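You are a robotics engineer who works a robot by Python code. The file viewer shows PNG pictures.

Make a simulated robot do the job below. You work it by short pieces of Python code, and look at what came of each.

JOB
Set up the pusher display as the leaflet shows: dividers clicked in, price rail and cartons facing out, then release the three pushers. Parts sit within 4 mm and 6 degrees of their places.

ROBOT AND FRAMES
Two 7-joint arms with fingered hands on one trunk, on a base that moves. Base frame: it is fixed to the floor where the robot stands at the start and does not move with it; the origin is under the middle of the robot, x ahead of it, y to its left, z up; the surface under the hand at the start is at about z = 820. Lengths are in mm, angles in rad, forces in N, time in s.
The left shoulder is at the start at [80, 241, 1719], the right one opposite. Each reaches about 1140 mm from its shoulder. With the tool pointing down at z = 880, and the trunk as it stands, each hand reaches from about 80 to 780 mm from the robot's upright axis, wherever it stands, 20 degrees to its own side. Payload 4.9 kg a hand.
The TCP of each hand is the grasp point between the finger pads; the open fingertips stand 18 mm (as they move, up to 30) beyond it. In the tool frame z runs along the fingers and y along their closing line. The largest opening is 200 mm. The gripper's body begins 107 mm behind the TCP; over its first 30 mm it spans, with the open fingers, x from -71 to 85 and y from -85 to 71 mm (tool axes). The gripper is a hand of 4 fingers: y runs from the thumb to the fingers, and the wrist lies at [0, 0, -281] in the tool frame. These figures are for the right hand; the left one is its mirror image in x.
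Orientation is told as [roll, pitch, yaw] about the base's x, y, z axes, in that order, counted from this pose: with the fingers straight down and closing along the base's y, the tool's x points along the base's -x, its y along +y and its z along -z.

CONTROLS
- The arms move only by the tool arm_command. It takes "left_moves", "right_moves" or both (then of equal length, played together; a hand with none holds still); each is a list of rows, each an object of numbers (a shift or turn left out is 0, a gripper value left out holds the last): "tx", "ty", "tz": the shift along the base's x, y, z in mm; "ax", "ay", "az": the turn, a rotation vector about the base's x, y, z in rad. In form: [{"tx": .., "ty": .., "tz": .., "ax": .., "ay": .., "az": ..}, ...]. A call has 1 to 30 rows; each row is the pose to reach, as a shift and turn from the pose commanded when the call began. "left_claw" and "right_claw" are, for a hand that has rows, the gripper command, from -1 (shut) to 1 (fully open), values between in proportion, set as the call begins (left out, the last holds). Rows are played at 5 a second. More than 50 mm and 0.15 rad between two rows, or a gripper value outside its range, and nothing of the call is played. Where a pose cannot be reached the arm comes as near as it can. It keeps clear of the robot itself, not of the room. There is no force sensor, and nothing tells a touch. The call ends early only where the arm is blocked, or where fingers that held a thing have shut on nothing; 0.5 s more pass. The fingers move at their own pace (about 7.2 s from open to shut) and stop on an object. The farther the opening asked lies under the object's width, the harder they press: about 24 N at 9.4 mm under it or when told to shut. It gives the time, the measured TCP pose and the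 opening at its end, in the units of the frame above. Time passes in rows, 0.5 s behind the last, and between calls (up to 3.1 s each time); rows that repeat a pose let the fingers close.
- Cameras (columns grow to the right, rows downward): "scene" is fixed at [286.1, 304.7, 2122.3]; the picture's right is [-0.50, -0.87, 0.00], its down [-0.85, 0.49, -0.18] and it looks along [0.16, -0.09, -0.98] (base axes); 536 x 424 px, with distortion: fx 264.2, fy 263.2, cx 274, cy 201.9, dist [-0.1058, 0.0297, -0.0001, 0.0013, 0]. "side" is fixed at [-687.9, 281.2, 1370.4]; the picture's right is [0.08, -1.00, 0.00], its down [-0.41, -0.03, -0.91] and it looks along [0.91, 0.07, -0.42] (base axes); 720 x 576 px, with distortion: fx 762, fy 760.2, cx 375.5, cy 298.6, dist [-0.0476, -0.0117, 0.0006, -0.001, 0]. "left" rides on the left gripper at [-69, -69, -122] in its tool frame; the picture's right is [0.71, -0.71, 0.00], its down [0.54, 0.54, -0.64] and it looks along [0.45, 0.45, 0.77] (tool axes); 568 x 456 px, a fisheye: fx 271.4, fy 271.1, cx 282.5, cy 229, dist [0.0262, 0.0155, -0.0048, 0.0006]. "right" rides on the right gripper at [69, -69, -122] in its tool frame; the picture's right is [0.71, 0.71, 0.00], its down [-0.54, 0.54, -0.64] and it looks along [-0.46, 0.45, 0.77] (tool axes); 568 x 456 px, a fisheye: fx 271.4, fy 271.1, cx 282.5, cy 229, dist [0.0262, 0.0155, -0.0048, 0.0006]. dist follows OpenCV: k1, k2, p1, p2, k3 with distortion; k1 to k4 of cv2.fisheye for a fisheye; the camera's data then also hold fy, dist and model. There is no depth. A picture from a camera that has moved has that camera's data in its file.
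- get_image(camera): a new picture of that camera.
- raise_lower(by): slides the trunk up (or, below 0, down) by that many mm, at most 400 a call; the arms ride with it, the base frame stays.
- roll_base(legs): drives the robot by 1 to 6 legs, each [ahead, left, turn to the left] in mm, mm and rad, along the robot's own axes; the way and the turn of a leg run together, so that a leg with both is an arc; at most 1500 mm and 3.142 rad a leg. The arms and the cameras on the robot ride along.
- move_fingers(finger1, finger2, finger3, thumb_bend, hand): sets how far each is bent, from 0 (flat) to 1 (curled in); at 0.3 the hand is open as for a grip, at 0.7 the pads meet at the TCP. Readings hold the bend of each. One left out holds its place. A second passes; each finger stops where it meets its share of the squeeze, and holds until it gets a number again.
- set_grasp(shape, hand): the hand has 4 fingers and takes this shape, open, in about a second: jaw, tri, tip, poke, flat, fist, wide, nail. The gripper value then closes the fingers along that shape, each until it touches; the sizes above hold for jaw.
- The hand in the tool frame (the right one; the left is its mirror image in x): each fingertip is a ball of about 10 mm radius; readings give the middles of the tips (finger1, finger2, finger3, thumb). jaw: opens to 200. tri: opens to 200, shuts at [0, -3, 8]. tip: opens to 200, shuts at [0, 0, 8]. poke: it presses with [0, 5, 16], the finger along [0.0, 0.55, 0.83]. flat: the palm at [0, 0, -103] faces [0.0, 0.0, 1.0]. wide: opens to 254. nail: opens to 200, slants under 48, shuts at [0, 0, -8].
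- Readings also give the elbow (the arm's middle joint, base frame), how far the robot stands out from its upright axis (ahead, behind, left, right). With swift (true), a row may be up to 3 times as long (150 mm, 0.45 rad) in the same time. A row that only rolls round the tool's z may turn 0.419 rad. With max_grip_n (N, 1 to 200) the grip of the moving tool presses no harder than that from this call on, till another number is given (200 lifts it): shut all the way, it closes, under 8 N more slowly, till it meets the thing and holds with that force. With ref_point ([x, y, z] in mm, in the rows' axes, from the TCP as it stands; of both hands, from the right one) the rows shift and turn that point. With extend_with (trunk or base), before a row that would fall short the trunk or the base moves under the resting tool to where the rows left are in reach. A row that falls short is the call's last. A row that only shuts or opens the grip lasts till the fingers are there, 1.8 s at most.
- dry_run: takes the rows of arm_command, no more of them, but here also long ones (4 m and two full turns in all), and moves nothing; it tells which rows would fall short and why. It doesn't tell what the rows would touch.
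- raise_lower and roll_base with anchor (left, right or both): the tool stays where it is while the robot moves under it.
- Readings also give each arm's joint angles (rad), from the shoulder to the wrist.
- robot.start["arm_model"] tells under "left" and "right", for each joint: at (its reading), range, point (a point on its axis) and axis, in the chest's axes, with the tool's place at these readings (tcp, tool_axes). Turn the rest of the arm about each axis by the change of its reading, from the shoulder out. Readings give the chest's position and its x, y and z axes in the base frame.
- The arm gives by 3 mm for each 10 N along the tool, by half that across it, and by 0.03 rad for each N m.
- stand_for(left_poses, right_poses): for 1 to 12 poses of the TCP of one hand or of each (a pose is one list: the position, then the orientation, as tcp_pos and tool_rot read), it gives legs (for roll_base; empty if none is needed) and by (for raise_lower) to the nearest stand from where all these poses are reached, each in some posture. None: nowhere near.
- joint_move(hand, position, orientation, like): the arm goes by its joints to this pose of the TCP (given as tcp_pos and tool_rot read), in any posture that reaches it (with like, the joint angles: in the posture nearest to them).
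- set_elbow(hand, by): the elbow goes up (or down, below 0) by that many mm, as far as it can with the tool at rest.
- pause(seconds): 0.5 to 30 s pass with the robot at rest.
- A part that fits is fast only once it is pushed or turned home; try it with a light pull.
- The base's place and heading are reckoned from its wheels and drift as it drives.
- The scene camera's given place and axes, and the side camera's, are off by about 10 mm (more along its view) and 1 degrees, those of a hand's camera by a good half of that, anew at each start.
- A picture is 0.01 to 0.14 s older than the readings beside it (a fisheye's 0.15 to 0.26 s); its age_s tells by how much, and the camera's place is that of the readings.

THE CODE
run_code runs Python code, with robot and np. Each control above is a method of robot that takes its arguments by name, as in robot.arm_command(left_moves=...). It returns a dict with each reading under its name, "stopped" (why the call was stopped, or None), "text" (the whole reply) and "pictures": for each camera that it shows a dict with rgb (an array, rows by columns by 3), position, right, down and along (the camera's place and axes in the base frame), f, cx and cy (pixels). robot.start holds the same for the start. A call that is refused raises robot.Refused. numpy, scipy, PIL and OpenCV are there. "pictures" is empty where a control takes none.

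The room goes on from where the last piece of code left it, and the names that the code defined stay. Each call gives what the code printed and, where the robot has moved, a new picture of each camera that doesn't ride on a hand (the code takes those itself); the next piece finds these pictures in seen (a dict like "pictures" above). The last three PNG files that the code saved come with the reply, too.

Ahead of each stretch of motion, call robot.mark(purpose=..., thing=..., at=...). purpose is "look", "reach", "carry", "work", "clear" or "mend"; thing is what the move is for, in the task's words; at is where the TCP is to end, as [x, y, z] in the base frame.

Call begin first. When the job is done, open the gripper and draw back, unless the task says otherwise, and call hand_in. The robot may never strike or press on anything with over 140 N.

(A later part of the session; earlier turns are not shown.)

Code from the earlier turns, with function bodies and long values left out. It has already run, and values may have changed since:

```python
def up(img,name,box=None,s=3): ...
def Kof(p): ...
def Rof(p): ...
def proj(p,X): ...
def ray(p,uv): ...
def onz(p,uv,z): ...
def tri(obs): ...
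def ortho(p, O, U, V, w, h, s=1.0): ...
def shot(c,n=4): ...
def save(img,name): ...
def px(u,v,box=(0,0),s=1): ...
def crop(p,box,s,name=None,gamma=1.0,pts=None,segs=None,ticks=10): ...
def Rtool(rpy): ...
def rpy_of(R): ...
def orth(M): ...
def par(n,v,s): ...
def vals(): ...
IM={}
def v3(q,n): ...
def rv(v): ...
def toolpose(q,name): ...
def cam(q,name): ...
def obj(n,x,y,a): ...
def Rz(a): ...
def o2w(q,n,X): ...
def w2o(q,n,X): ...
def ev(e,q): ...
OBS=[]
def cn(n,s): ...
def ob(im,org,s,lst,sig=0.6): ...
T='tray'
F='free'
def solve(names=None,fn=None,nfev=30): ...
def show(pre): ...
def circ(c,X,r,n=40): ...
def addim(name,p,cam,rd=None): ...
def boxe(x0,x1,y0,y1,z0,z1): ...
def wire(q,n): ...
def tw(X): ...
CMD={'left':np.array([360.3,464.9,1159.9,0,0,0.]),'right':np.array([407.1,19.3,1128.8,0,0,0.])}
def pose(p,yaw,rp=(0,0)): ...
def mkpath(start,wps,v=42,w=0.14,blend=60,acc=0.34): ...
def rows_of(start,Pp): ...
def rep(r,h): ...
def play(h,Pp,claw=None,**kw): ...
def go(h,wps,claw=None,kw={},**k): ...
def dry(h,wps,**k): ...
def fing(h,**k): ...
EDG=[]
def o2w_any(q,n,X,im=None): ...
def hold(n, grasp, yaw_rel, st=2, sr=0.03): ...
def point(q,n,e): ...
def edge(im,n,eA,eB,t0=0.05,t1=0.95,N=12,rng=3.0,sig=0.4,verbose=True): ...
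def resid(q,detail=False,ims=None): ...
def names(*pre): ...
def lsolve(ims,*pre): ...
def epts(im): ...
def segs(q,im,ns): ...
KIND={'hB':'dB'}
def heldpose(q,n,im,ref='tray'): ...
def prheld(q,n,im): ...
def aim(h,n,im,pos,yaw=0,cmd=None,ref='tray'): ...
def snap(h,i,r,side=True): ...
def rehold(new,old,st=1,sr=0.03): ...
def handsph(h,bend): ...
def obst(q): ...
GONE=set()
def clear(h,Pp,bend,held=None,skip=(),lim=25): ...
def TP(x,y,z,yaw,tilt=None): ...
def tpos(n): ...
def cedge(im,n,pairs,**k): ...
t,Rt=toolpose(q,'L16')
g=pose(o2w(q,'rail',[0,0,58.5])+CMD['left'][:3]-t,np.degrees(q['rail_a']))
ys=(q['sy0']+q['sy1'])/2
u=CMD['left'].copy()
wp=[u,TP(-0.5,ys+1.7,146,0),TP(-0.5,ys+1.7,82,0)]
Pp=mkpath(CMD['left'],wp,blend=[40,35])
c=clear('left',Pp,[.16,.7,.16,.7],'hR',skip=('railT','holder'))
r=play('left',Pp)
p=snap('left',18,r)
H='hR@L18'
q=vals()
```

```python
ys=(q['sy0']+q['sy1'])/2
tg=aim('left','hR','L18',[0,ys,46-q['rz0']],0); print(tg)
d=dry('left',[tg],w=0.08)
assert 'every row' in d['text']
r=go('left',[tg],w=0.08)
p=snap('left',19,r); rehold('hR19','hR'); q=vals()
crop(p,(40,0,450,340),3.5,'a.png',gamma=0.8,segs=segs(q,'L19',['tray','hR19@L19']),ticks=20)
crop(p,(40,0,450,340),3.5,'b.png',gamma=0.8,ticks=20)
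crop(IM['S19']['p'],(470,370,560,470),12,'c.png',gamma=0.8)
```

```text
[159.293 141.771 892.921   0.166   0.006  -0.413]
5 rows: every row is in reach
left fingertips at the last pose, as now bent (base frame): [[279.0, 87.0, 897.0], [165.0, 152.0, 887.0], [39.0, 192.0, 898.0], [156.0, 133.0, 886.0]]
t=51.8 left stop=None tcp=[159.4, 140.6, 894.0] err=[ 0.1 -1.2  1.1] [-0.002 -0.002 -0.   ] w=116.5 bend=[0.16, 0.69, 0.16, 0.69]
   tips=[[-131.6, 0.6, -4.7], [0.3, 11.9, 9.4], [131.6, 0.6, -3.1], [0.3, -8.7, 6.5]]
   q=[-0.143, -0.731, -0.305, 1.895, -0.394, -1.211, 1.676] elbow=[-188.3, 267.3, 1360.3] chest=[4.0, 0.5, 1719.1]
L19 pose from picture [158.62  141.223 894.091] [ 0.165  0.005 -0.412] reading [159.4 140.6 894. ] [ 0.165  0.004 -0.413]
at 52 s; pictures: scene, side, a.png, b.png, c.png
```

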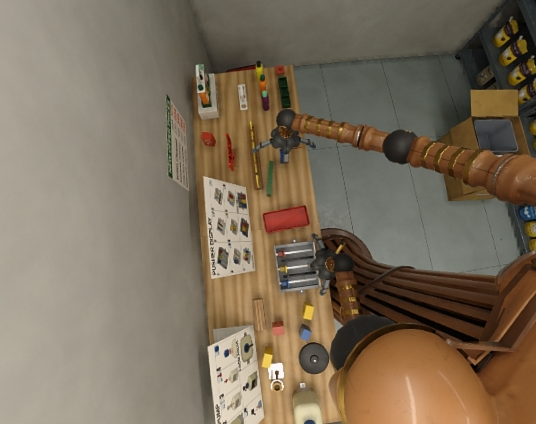

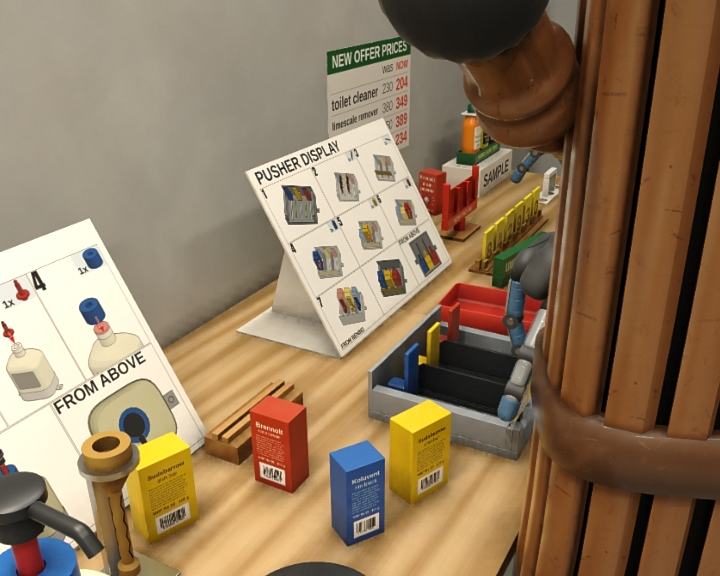

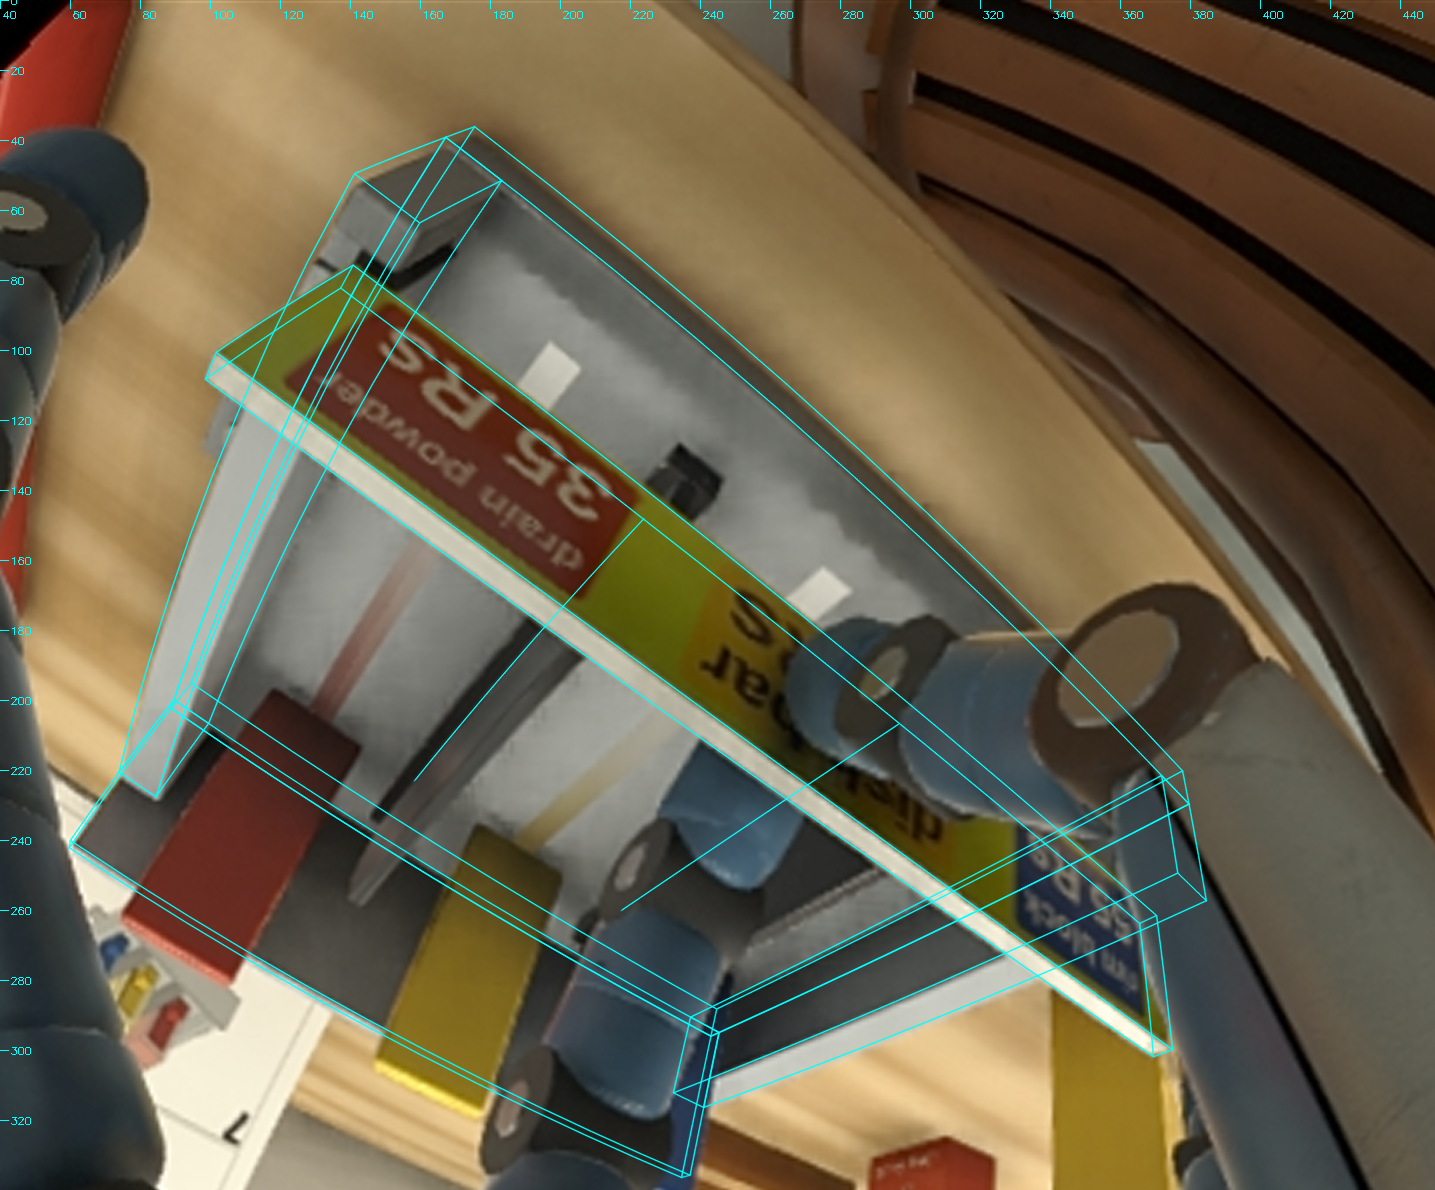

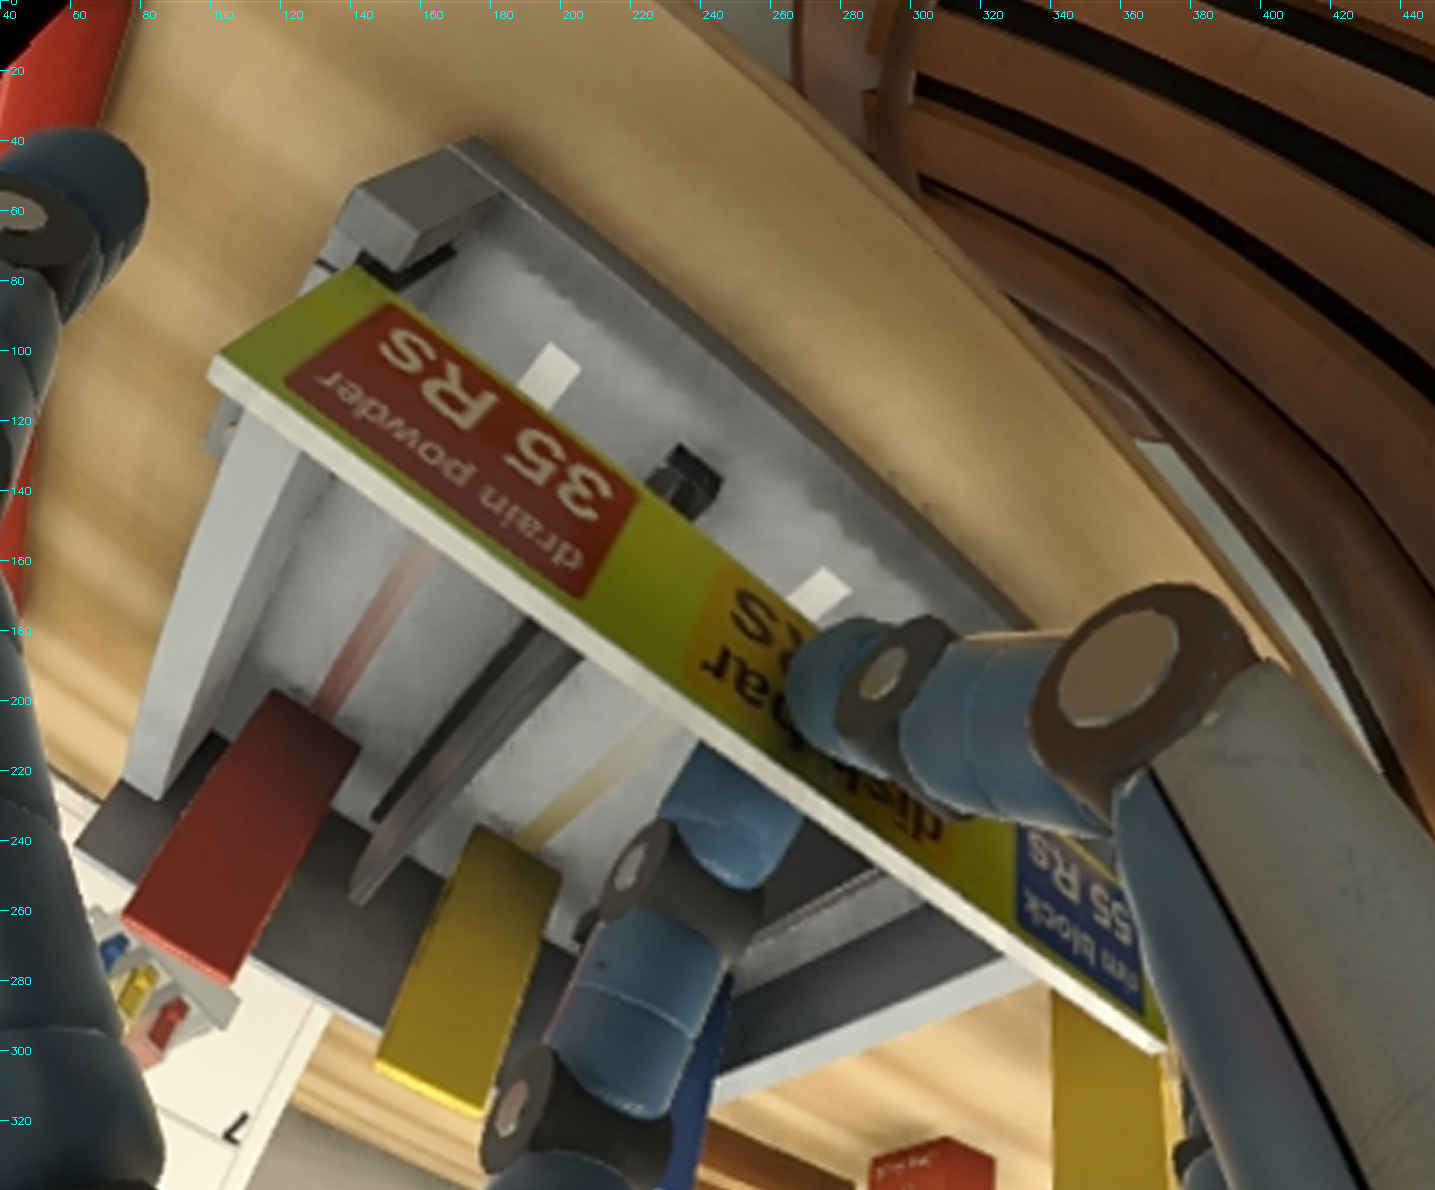

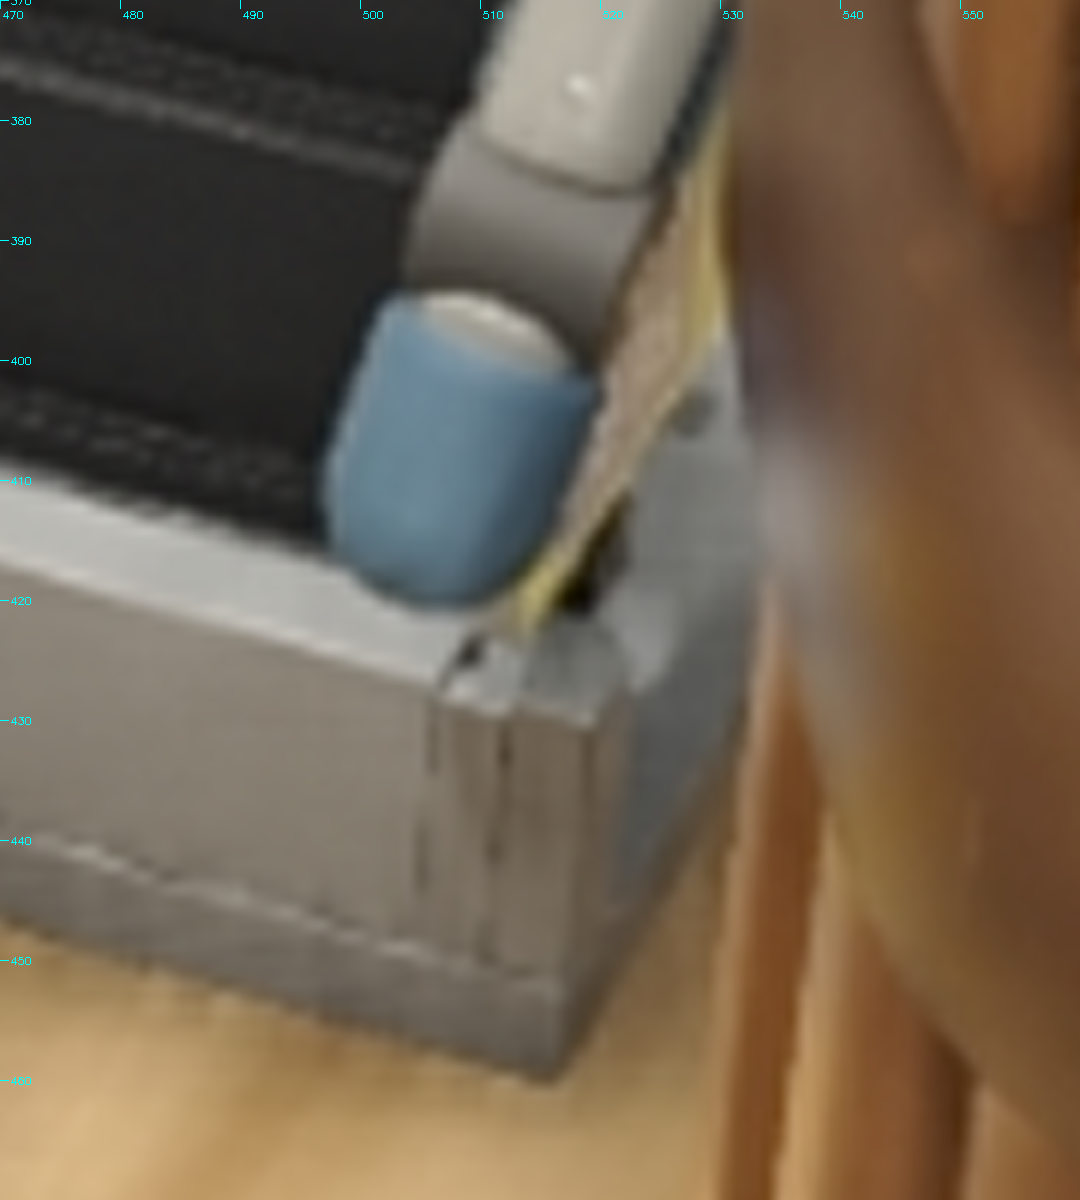

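```python
H='hR@L19'
for k_,v in dict(pf=55,pW=18,pz0=13,pz1=92).items(): par(k_,v,5)
ob('L19',(40,0),3.5,[(T,'W,-D,hs',354,186),(T,'W-ts,-D,hs',419,236),(T,'W-ts,-D,hb',504,192),(T,'W-ts,sy0,hs',394,273),(T,'W,-D,0',477,135),(T,'lrx+lw,ly,hb',551,341),(T,'lrx-lw,ly,hb',582,368),(T,'lyx+lw,ly,hb',824,567),(T,'lyx-lw,ly,hb',852,590),(T,'W-ts,D-tb,hs',157,802),(T,'W,D-tb,hs',121,778),(T,'W,D-tb,hB',73,844),(T,'W-ts,D-tb,hb',213,730),
 (T,'lrx+pW,pf,pz0',273,687),(T,'lrx-pW,pf,pz0',361,746),(T,'lrx+pW,pf,pz1',122,913),(T,'lrx-pW,pf,pz1',233,977),(T,'lyx+pW,pf,pz0',474,825),(T,'lyx-pW,pf,pz0',562,875),(T,'lyx+pW,pf,pz1',376,1063),(T,'lyx-pW,pf,pz1',482,1110)])
ob('S19',(470,370),12,[(H,'-rl,-rt/2,rz0',528,643)],.5)
lsolve(['L19','S19'],'L19_','pf','pW','pz0','pz1')
edge('L19',T,'W,-D,hs','W,D,hs',0.42,0.9,rng=2);edge('L19',T,'-W+ts,-D,hs','-W+ts,D,hs',0.3,0.85,rng=2);edge('L19',T,'-W,-D,hs','-W,D,hs',0.3,0.85,rng=2); edge('L19',T,'-W,-D,0','W,-D,0',0.35,0.85,rng=2)
EDG[:]=[e for e in EDG if not(e[0]=='L18' and e[2]=='-rl,-rt/2,rz0')]
edge('L19',H,'-rl,-rt/2,rz0','rl,-rt/2,rz0',0.55,0.71,rng=1.5,N=6); edge('L19',H,'rl,-rt/2,rz0','rl,-rt/2,rz1',0.05,0.3,N=3,rng=2)
print(solve()); resid(vals(),True,['L19','S19']); show(['hR_','L19_','rl','rt','sx','sy0','sy1','pf','pW']); q=vals(); prheld(q,'hR','L19')
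print([w2o(q,'tray',point(q,H,e)).round(1) for e in['-rl,0,rz0','rl,0,rz0','-rl,0,rz1','rl,0,rz1']], toolpose(q,'L19')[0]-CMD['left'][:3])
c=cam(q,'L19'); g_=type('g',(),q)
sl=[proj(c,o2w(q,'tray',np.linspace(a,b,5))) for a,b in boxe(g_.W-g_.ts,g_.sx,g_.sy0,g_.sy1,g_.hs,g_.hs)]
save(np.hstack([crop(p,(120,50,180,100),12,gamma=0.7),crop(p,(120,50,180,100),12,gamma=0.7,segs=sl+segs(q,'L19',[H]))]),'a.png')
```

```text
L19 rms 0.47 [('tray', 'lyx+pW,pf,pz1', array([ 0.1, -1.2]))]
S19 rms 0.18 []
L19_t0=0.5±0.2; L19_r0=-0.02°±0.09; L19_t1=-1.7±0.2; L19_r1=-0.02°±0.08; L19_t2=-0.3±0.3; L19_r2=-0.02°±0.06; pf=56.6±1.2; pW=15.4±0.2; pz0=12.8±0.9; pz1=91.8±0.6
L19 tray W,-D,hs | W,D,hs 12 [ 0.1  0.2  0.1 -0.1  0.   0.1  0.  -0.2  0.2  0.2  0.3  0.3]
L19 tray -W+ts,-D,hs | -W+ts,D,hs 12 [0.2 0.2 0.2 0.3 0.2 0.3 0.2 0.3 0.4 0.4 0.3 0.1]
L19 tray -W,-D,hs | -W,D,hs 12 [-0.2 -0.2  0.   0.1  0.1 -0.2  0.   0.  -0.1  0.1  0.2 -0.2]
L19 tray -W,-D,0 | W,-D,0 12 [0.6 0.7 0.8 0.6 0.6 0.7 0.8 0.7 0.7 0.6 0.7 0.6]
L19 hR@L19 -rl,-rt/2,rz0 | rl,-rt/2,rz0 6 [0.3 0.4 0.4 0.4 0.7 0.8]
L19 hR@L19 rl,-rt/2,rz0 | rl,-rt/2,rz1 3 [ 0.3 -0.1  0.3]
248.46974981708078
L19 rms 0.46 [('tray', 'lyx+pW,pf,pz1', array([ 0.2, -1.3]))]
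L19 edges rms 0.22 []
S19 rms 0.15 []
rl=102.4±0.2; rt=4.7±0.2; sy0=-91.7±0.2; sy1=-84.1±0.2; sx=103.7±0.5; hR_t0=1.0±0.3; hR_r0=9.55°±0.54; hR_t1=2.9±0.3; hR_r1=-0.32°±0.23; hR_t2=-2.1±0.6; hR_r2=-0.65°±0.17; L19_t0=0.5±0.3; L19_r0=0.02°±0.09; L19_t1=-1.3±0.3; L19_r1=0.01°±0.08; L19_t2=-0.2±0.3; L19_r2=-0.02°±0.07; pf=56.6±1.3; pW=15.4±0.2
hR in tray [ -0.01 -87.69  20.03] [-0.07 -0.09  0.17]
[array([-102.4,  -88. ,   45.4]), array([102.4, -87.3,  45.7]), array([-102.5,  -87.9,   80.9]), array([102.3, -87.3,  81.2])] [ 0.195 -2.196  0.908]
at 52 s; pictures: a.png
```

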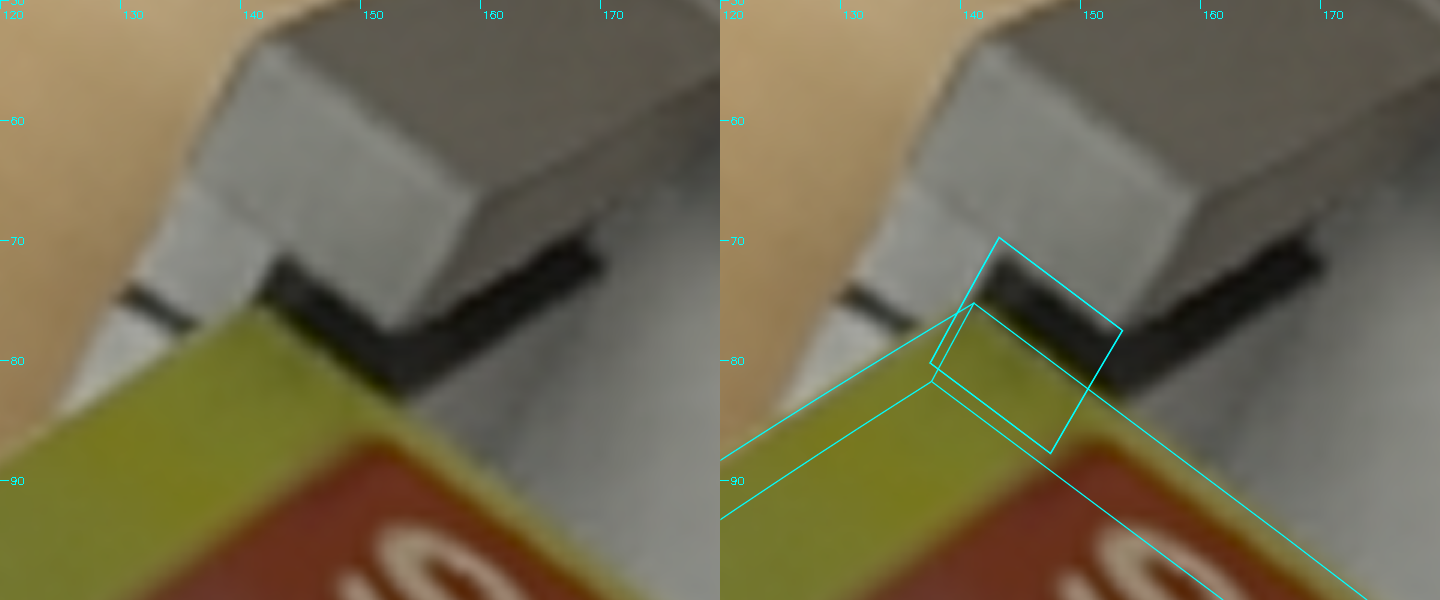

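```python
a=aim('left','hR','L19',[0,ys,44.5-q['rz0']],0); b=a.copy(); b[2]-=8.5
r=play('left',np.array([a,a+(b-a)*.3,a+(b-a)*.65,b]))
p=snap('left',20,r); q=vals()
save(np.vstack([crop(IM[s]['p'],(60,30,400,310),2.5,gamma=0.8,ticks=20,segs=segs(q,s,['hR@'+s])) for s in('L20',)]),'a.png')
crop(p,(100,40,190,120),10,'b.png',gamma=0.7)
crop(IM['S20']['p'],(470,370,560,470),8,'c.png',gamma=0.8)
```

```text
t=52.8 left stop=None tcp=[159.8, 138.8, 882.8] err=[ 0.6 -2.6 -0.6] [-0.002 -0.004  0.001] w=116.5 bend=[0.16, 0.69, 0.16, 0.69]
   tips=[[-131.6, 0.6, -4.7], [0.3, 11.9, 9.4], [131.6, 0.6, -3.1], [0.3, -8.7, 6.5]]
   q=[-0.138, -0.721, -0.307, 1.864, -0.396, -1.192, 1.682] elbow=[-184.8, 264.3, 1356.6] chest=[3.9, 0.5, 1719.1]
L20 pose from picture [159.135 139.616 883.554] [ 0.166  0.006 -0.413] reading [159.8 138.8 882.8] [ 0.167  0.004 -0.415]
at 53 s; pictures: scene, side, a.png, b.png, c.png
```

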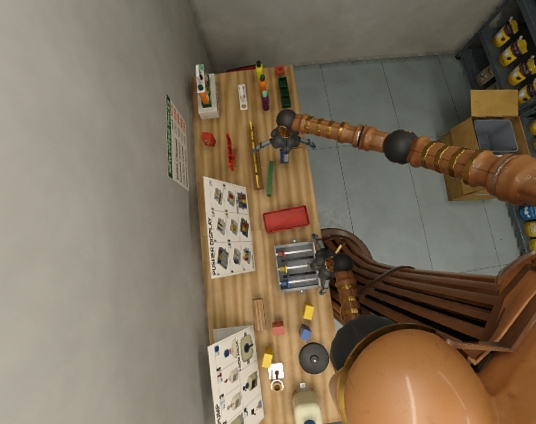

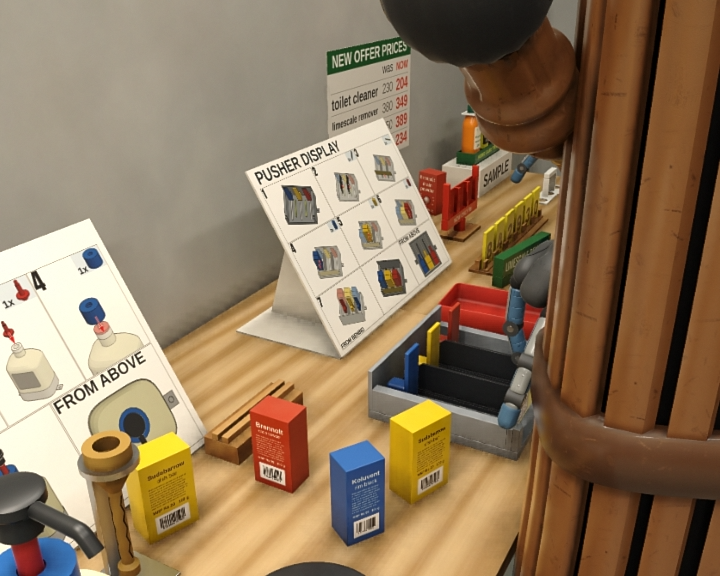

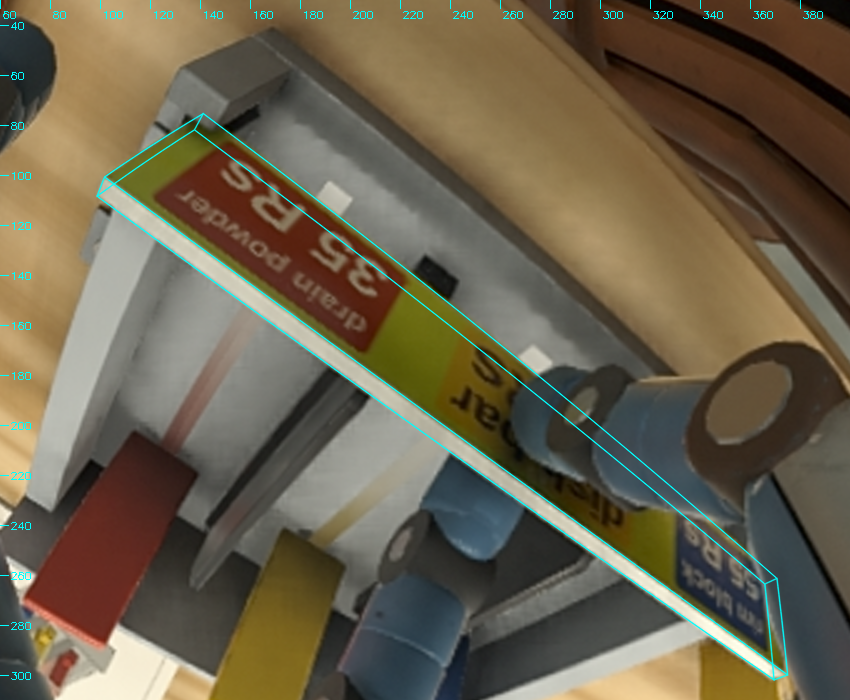

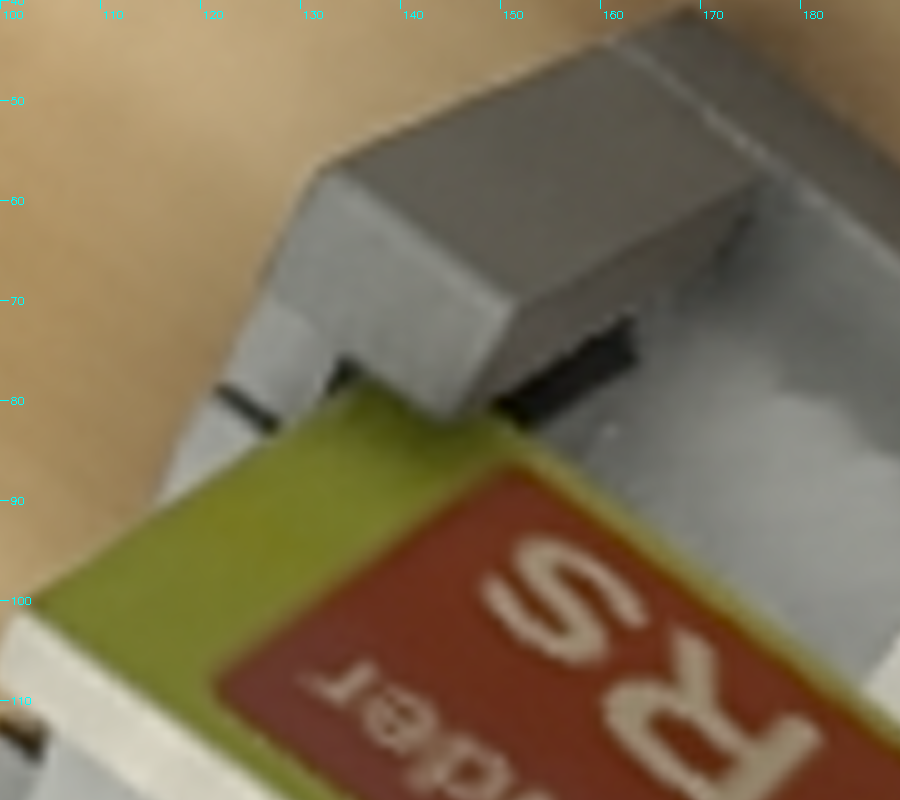

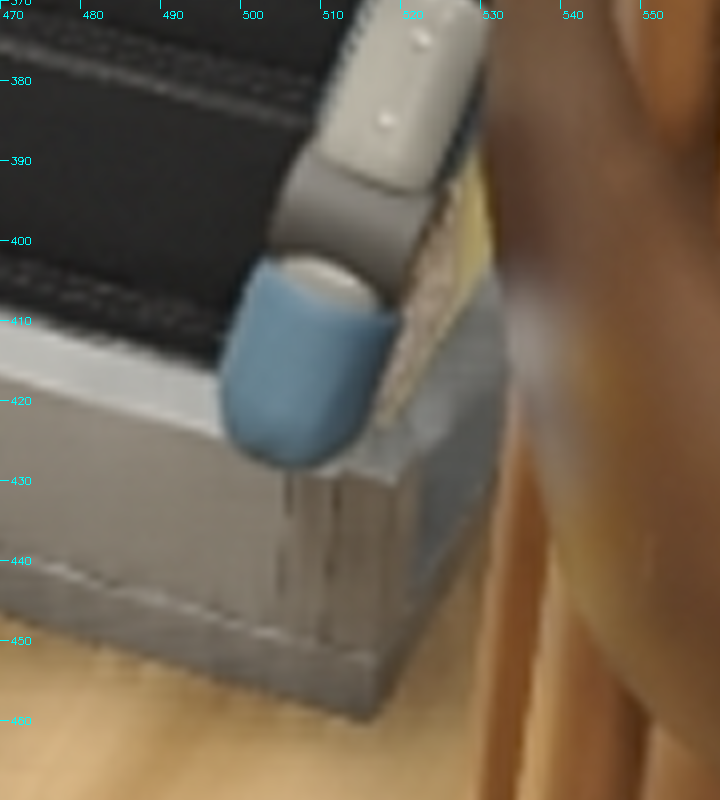

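```python
b=CMD['left'].copy(); b[2]-=24.2+3
r=go('left',[b],v=8)
p=snap('left',21,r); rehold('hR21','hR',2,0.1); q=vals()
crop(p,(40,0,450,340),3.5,'a.png',gamma=0.8,segs=segs(q,'L21',['tray','hR21@L21']),ticks=20)
crop(p,(40,0,450,340),3.5,'b.png',gamma=0.7,ticks=20)
```

```text
t=54.5 left stop=None tcp=[158.8, 139.2, 858.4] err=[-0.4 -2.2  2.2] [-0.003 -0.005  0.001] w=116.5 bend=[0.16, 0.68, 0.16, 0.69]
   tips=[[-131.6, 0.6, -4.7], [0.3, 11.9, 9.4], [131.6, 0.6, -3.1], [-0.1, -7.6, 5.0]]
   q=[-0.127, -0.693, -0.305, 1.787, -0.396, -1.141, 1.695] elbow=[-176.9, 260.3, 1350.4] chest=[3.6, 0.1, 1719.2]
L21 pose from picture [159.067 140.85  858.328] [ 0.165  0.003 -0.413] reading [158.8 139.2 858.4] [ 0.167  0.002 -0.415]
at 54 s; pictures: scene, side, a.png, b.png
```

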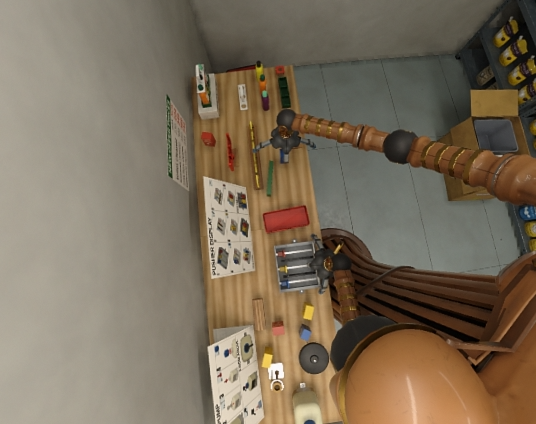

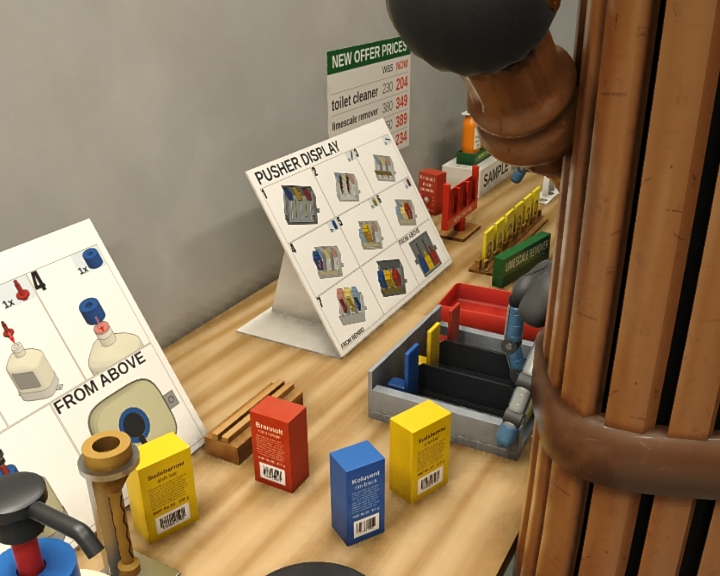

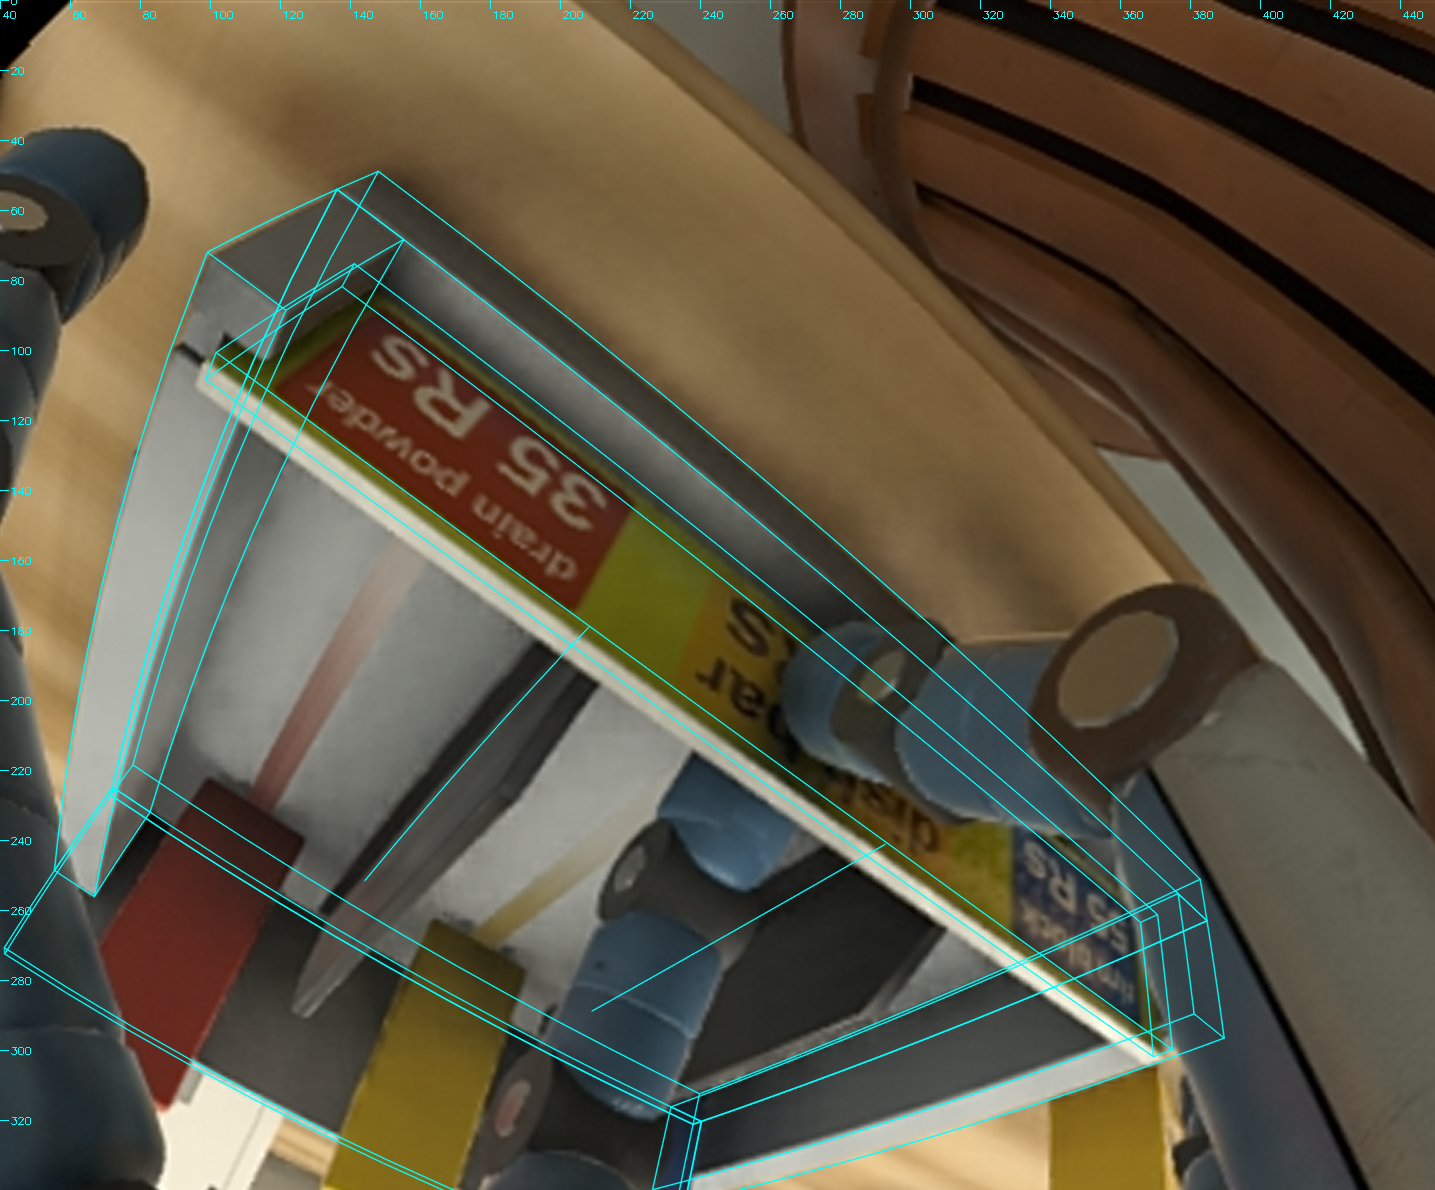

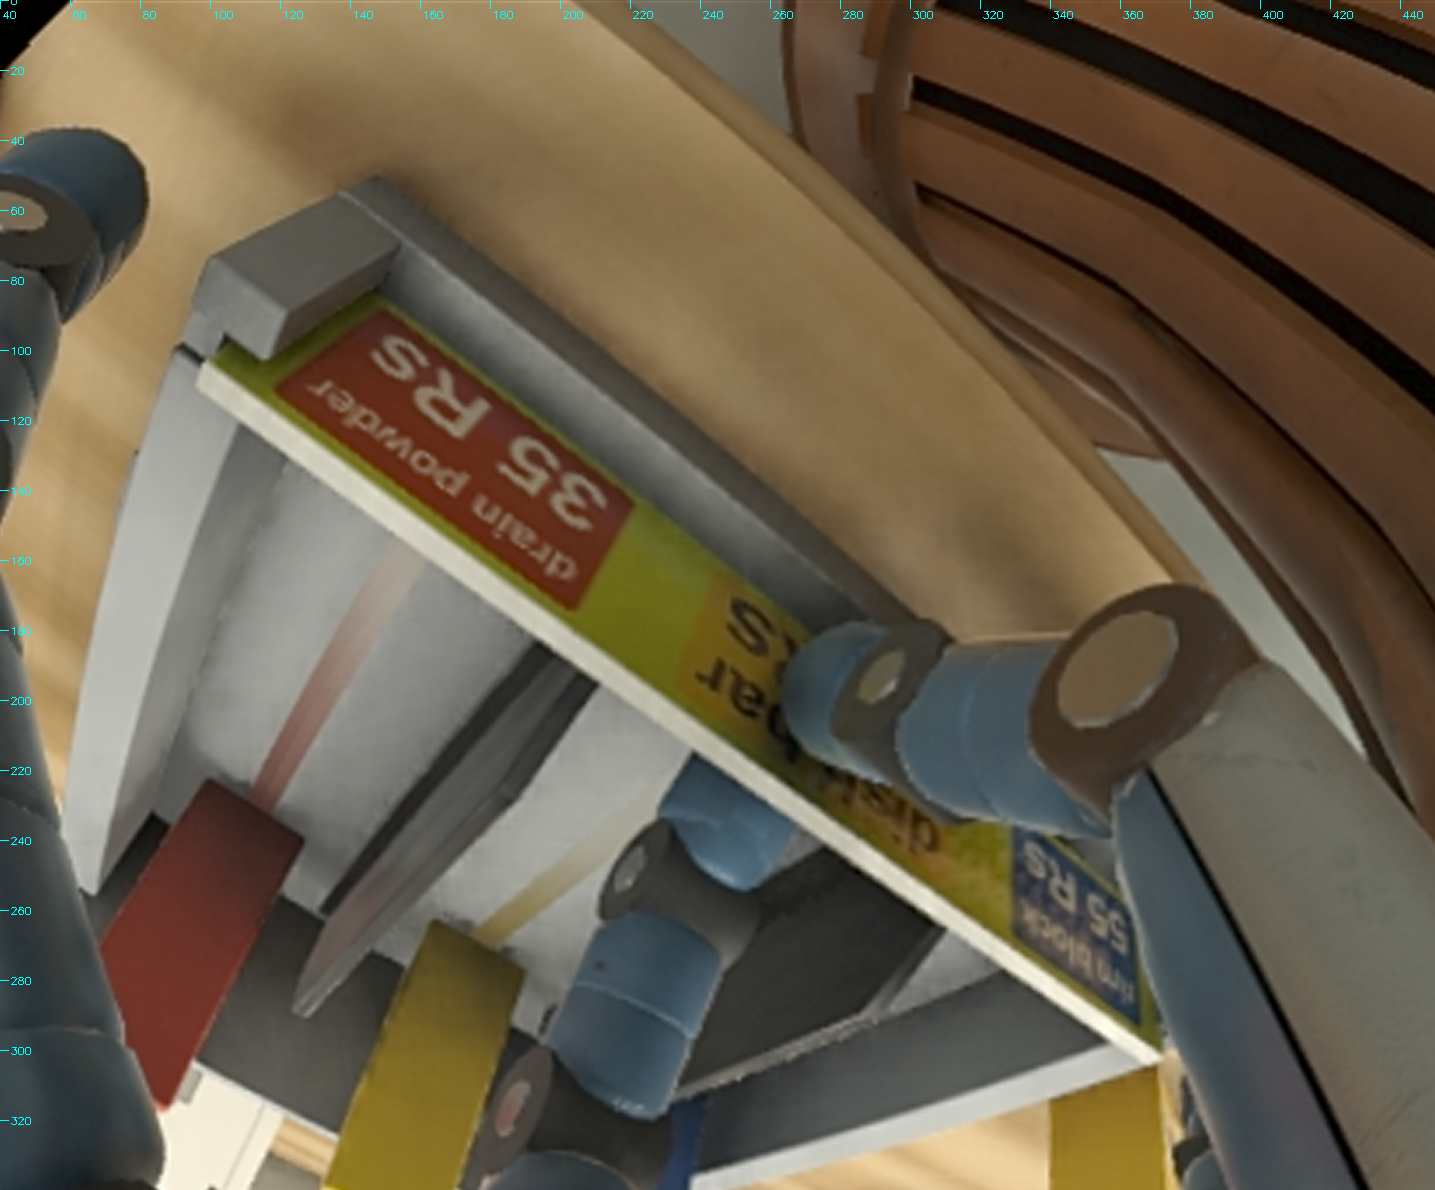

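```python
H='hR21@L21'
ob('L21',(40,0),3.5,[(T,'W,-D,hs',208,257),(T,'W-ts,-D,hs',287,314),(T,'W-ts,-D,hb',403,242),(T,'W,-D,0',379,174),(T,'W-ts,D-tb,hs',96,896),(T,'W-ts,D-tb,hb',152,812),(T,'lrx+pW,pf,pz0',210,777),(T,'lrx-pW,pf,pz0',305,838),(T,'lyx+pW,pf,pz0',432,918),(T,'lyx-pW,pf,pz0',526,971),
(H,'rlo,-rt/2,lz1',272,391),(H,'rlo,-rt/2,lz0',384,307),(H,'rli,-rt/2,lz1',573,613),(H,'rli,-rt/2,lz0',637,498),(H,'bli,-rt/2,lz1',1013,930),(H,'blo,-rt/2,lz1',1143,1024),(H,'rl,rt/2,rz1',194,388),(H,'-rl,rt/2,rz1',1150,1064)])
lsolve(['L21'],'L21_','hR21_'); q=vals(); print([w2o(q,'tray',point(q,H,e)).round(1) for e in['-rl,0,rz0','rl,0,rz0','-rl,0,rz1','rl,0,rz1']])
cedge('R9','b2',['-+0 ++0','++0 ++h','++h +-h','-+h ++h','--h -+h 0.5 0.9','--0 --h 0.1 0.7','--h +-h 0.65 0.9'])
print(solve()); q=vals(); show(['b2_','b1_','y1_','bw','bd','bh','yw','yd','yh'])
def bnd(r_): return 0.7-(r_-10)/250
x,y,a=tpos('b1'); print(x,y,a)
m=CMD['left'].copy(); m[2]+=35
bendL=[0,bnd(38),0,bnd(38)]
wpL=[m,TP(-10,-80,150,3),TP(x,y,150,a-90),TP(x,y,130,a-90)]
print(clear('left',mkpath(CMD['left'],wpL+[TP(x,y,88,a-90)],blend=[10,50,15,5]),bendL))
dry('left',wpL+[TP(x,y,88,a-90),TP(x,y,200,a-90),TP(-71,-33,200,-90),TP(-71,-33,100,-90)])
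def hh(pl,bl,pr,br):
    A,_=handsph('left',bl);B,_=handsph('right',br); best=1e9
    for a in np.atleast_2d(pl):
        XA=A[:,:3]@Rtool(a[3:]).T+a[:3]
        for b in np.atleast_2d(pr):
            XB=B[:,:3]@Rtool(b[3:]).T+b[:3]; best=min(best,(np.linalg.norm(XA[:,None]-XB,axis=-1)-A[:,3:]-B[:,3]).min())
    return round(best,1)
x2,y2,a2=tpos('b2'); print(x2,y2,a2)
wpR=[TP(x2,y2,88,a2-90),TP(x2,y2,180,a2-90),TP(0,-64,180,-90),TP(-71.5,-64,180,-90),TP(-71.5,-64,100,-90)]
dry('right',wpR); print(hh(wpL[-1],bendL,mkpath(CMD['right'],wpR),[0,.6,0,.6]))
```

```text
L21 rms 0.28 []
L21_t0=-0.1±0.2; L21_r0=0.05°±0.09; L21_t1=-0.7±0.2; L21_r1=-0.02°±0.10; L21_t2=0.4±0.3; L21_r2=0.01°±0.08; hR21_t0=0.9±0.2; hR21_r0=11.10°±0.68; hR21_t1=3.9±0.2; hR21_r1=-0.46°±0.24; hR21_t2=-3.7±0.3; hR21_r2=-0.65°±0.20
[array([-102.7,  -88.4,   11.6]), array([102.1, -88.1,  12.8]), array([-103. ,  -87.5,   47.1]), array([101.8, -87.1,  48.3])]
R9 b2 (-0.5*bw,0.5*bd,0) | (0.5*bw,0.5*bd,0) 5 [-0.9  1.5  1.3  1.4  1.6]
R9 b2 (0.5*bw,0.5*bd,0) | (0.5*bw,0.5*bd,bh) 5 [0.4 0.4 0.5 0.3 0.4]
R9 b2 (0.5*bw,0.5*bd,bh) | (0.5*bw,-0.5*bd,bh) 5 [-0.5 -0.5 -0.4 -0.5 -1. ]
R9 b2 (-0.5*bw,0.5*bd,bh) | (0.5*bw,0.5*bd,bh) 5 [-0.1  0.   0.   0.1  0. ]
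R9 b2 (-0.5*bw,-0.5*bd,bh) | (-0.5*bw,0.5*bd,bh) 5 [-0.2 -0.3 -0.3 -0.4 -0.2]
R9 b2 (-0.5*bw,-0.5*bd,0) | (-0.5*bw,-0.5*bd,bh) 5 [0.7 0.6 0.5 0.5 0.5]
R9 b2 (-0.5*bw,-0.5*bd,bh) | (0.5*bw,-0.5*bd,bh) 5 [1.4 1.6 1.6 1.6 1.6]
263.5296724367275
y1_x=-0.3±0.5; y1_y=288.8±0.4; y1_a=135.12°±0.48; b1_x=-75.8±0.5; b1_y=349.8±0.4; b1_a=125.06°±0.52; b2_x=700.9±0.5; b2_y=-0.3±0.5; b2_a=153.45°±0.52; yw=57.4±0.4; yd=35.2±0.4; yh=93.7±0.3; bw=43.5±0.2; bd=35.3±0.3; bh=93.6±0.4
-298.16740772803695 10.387374067129892 148.25194433410147
[(6.2, 'b1', 'th2', np.float64(11.75)), (7.2, 'y1', 'th1', np.float64(13.0)), (15.1, 'r1', 'f12', np.float64(13.0)), (21.4, 'div2', 'f22', np.float64(0.0)), (24.6, 'railT', 'th2', np.float64(0.25))]
35 rows: left hand would fall short: row 8, 9, 10, 11, 12, 13, 14, 15, 16, 17, 18, 19, 20, 21, 22 (row 8: the arm would meet the robot's body; short by 27.0 mm and 0.087 rad; another posture of the arm reaches the last pose; with extend_with the robot looks for a place from which the rows are in reach)
left fingertips at the last pose, as now bent (base frame): [[65.0, 98.0, 924.0], [127.0, 214.0, 911.0], [168.0, 339.0, 923.0], [109.0, 222.0, 915.0]]
553.5666474246565 -5.614087977666162 176.64300567658452
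30 rows: right hand would fall short: row 23, 24, 25, 26, 27, 28, 29, 30 (row 23: the arm would meet the other arm; short by 27.0 mm and 0.14 rad; the last pose is in reach with the trunk moved by -250.0 mm; with extend_with the robot looks for a place from which the rows are in reach)
right fingertips at the last pose, as now bent (base frame): [[157.0, 321.0, 930.0], [141.0, 176.0, 912.0], [47.0, 64.0, 930.0], [82.0, 201.0, 912.0]]
4.7
at 54 s; pictures: scene, side
```

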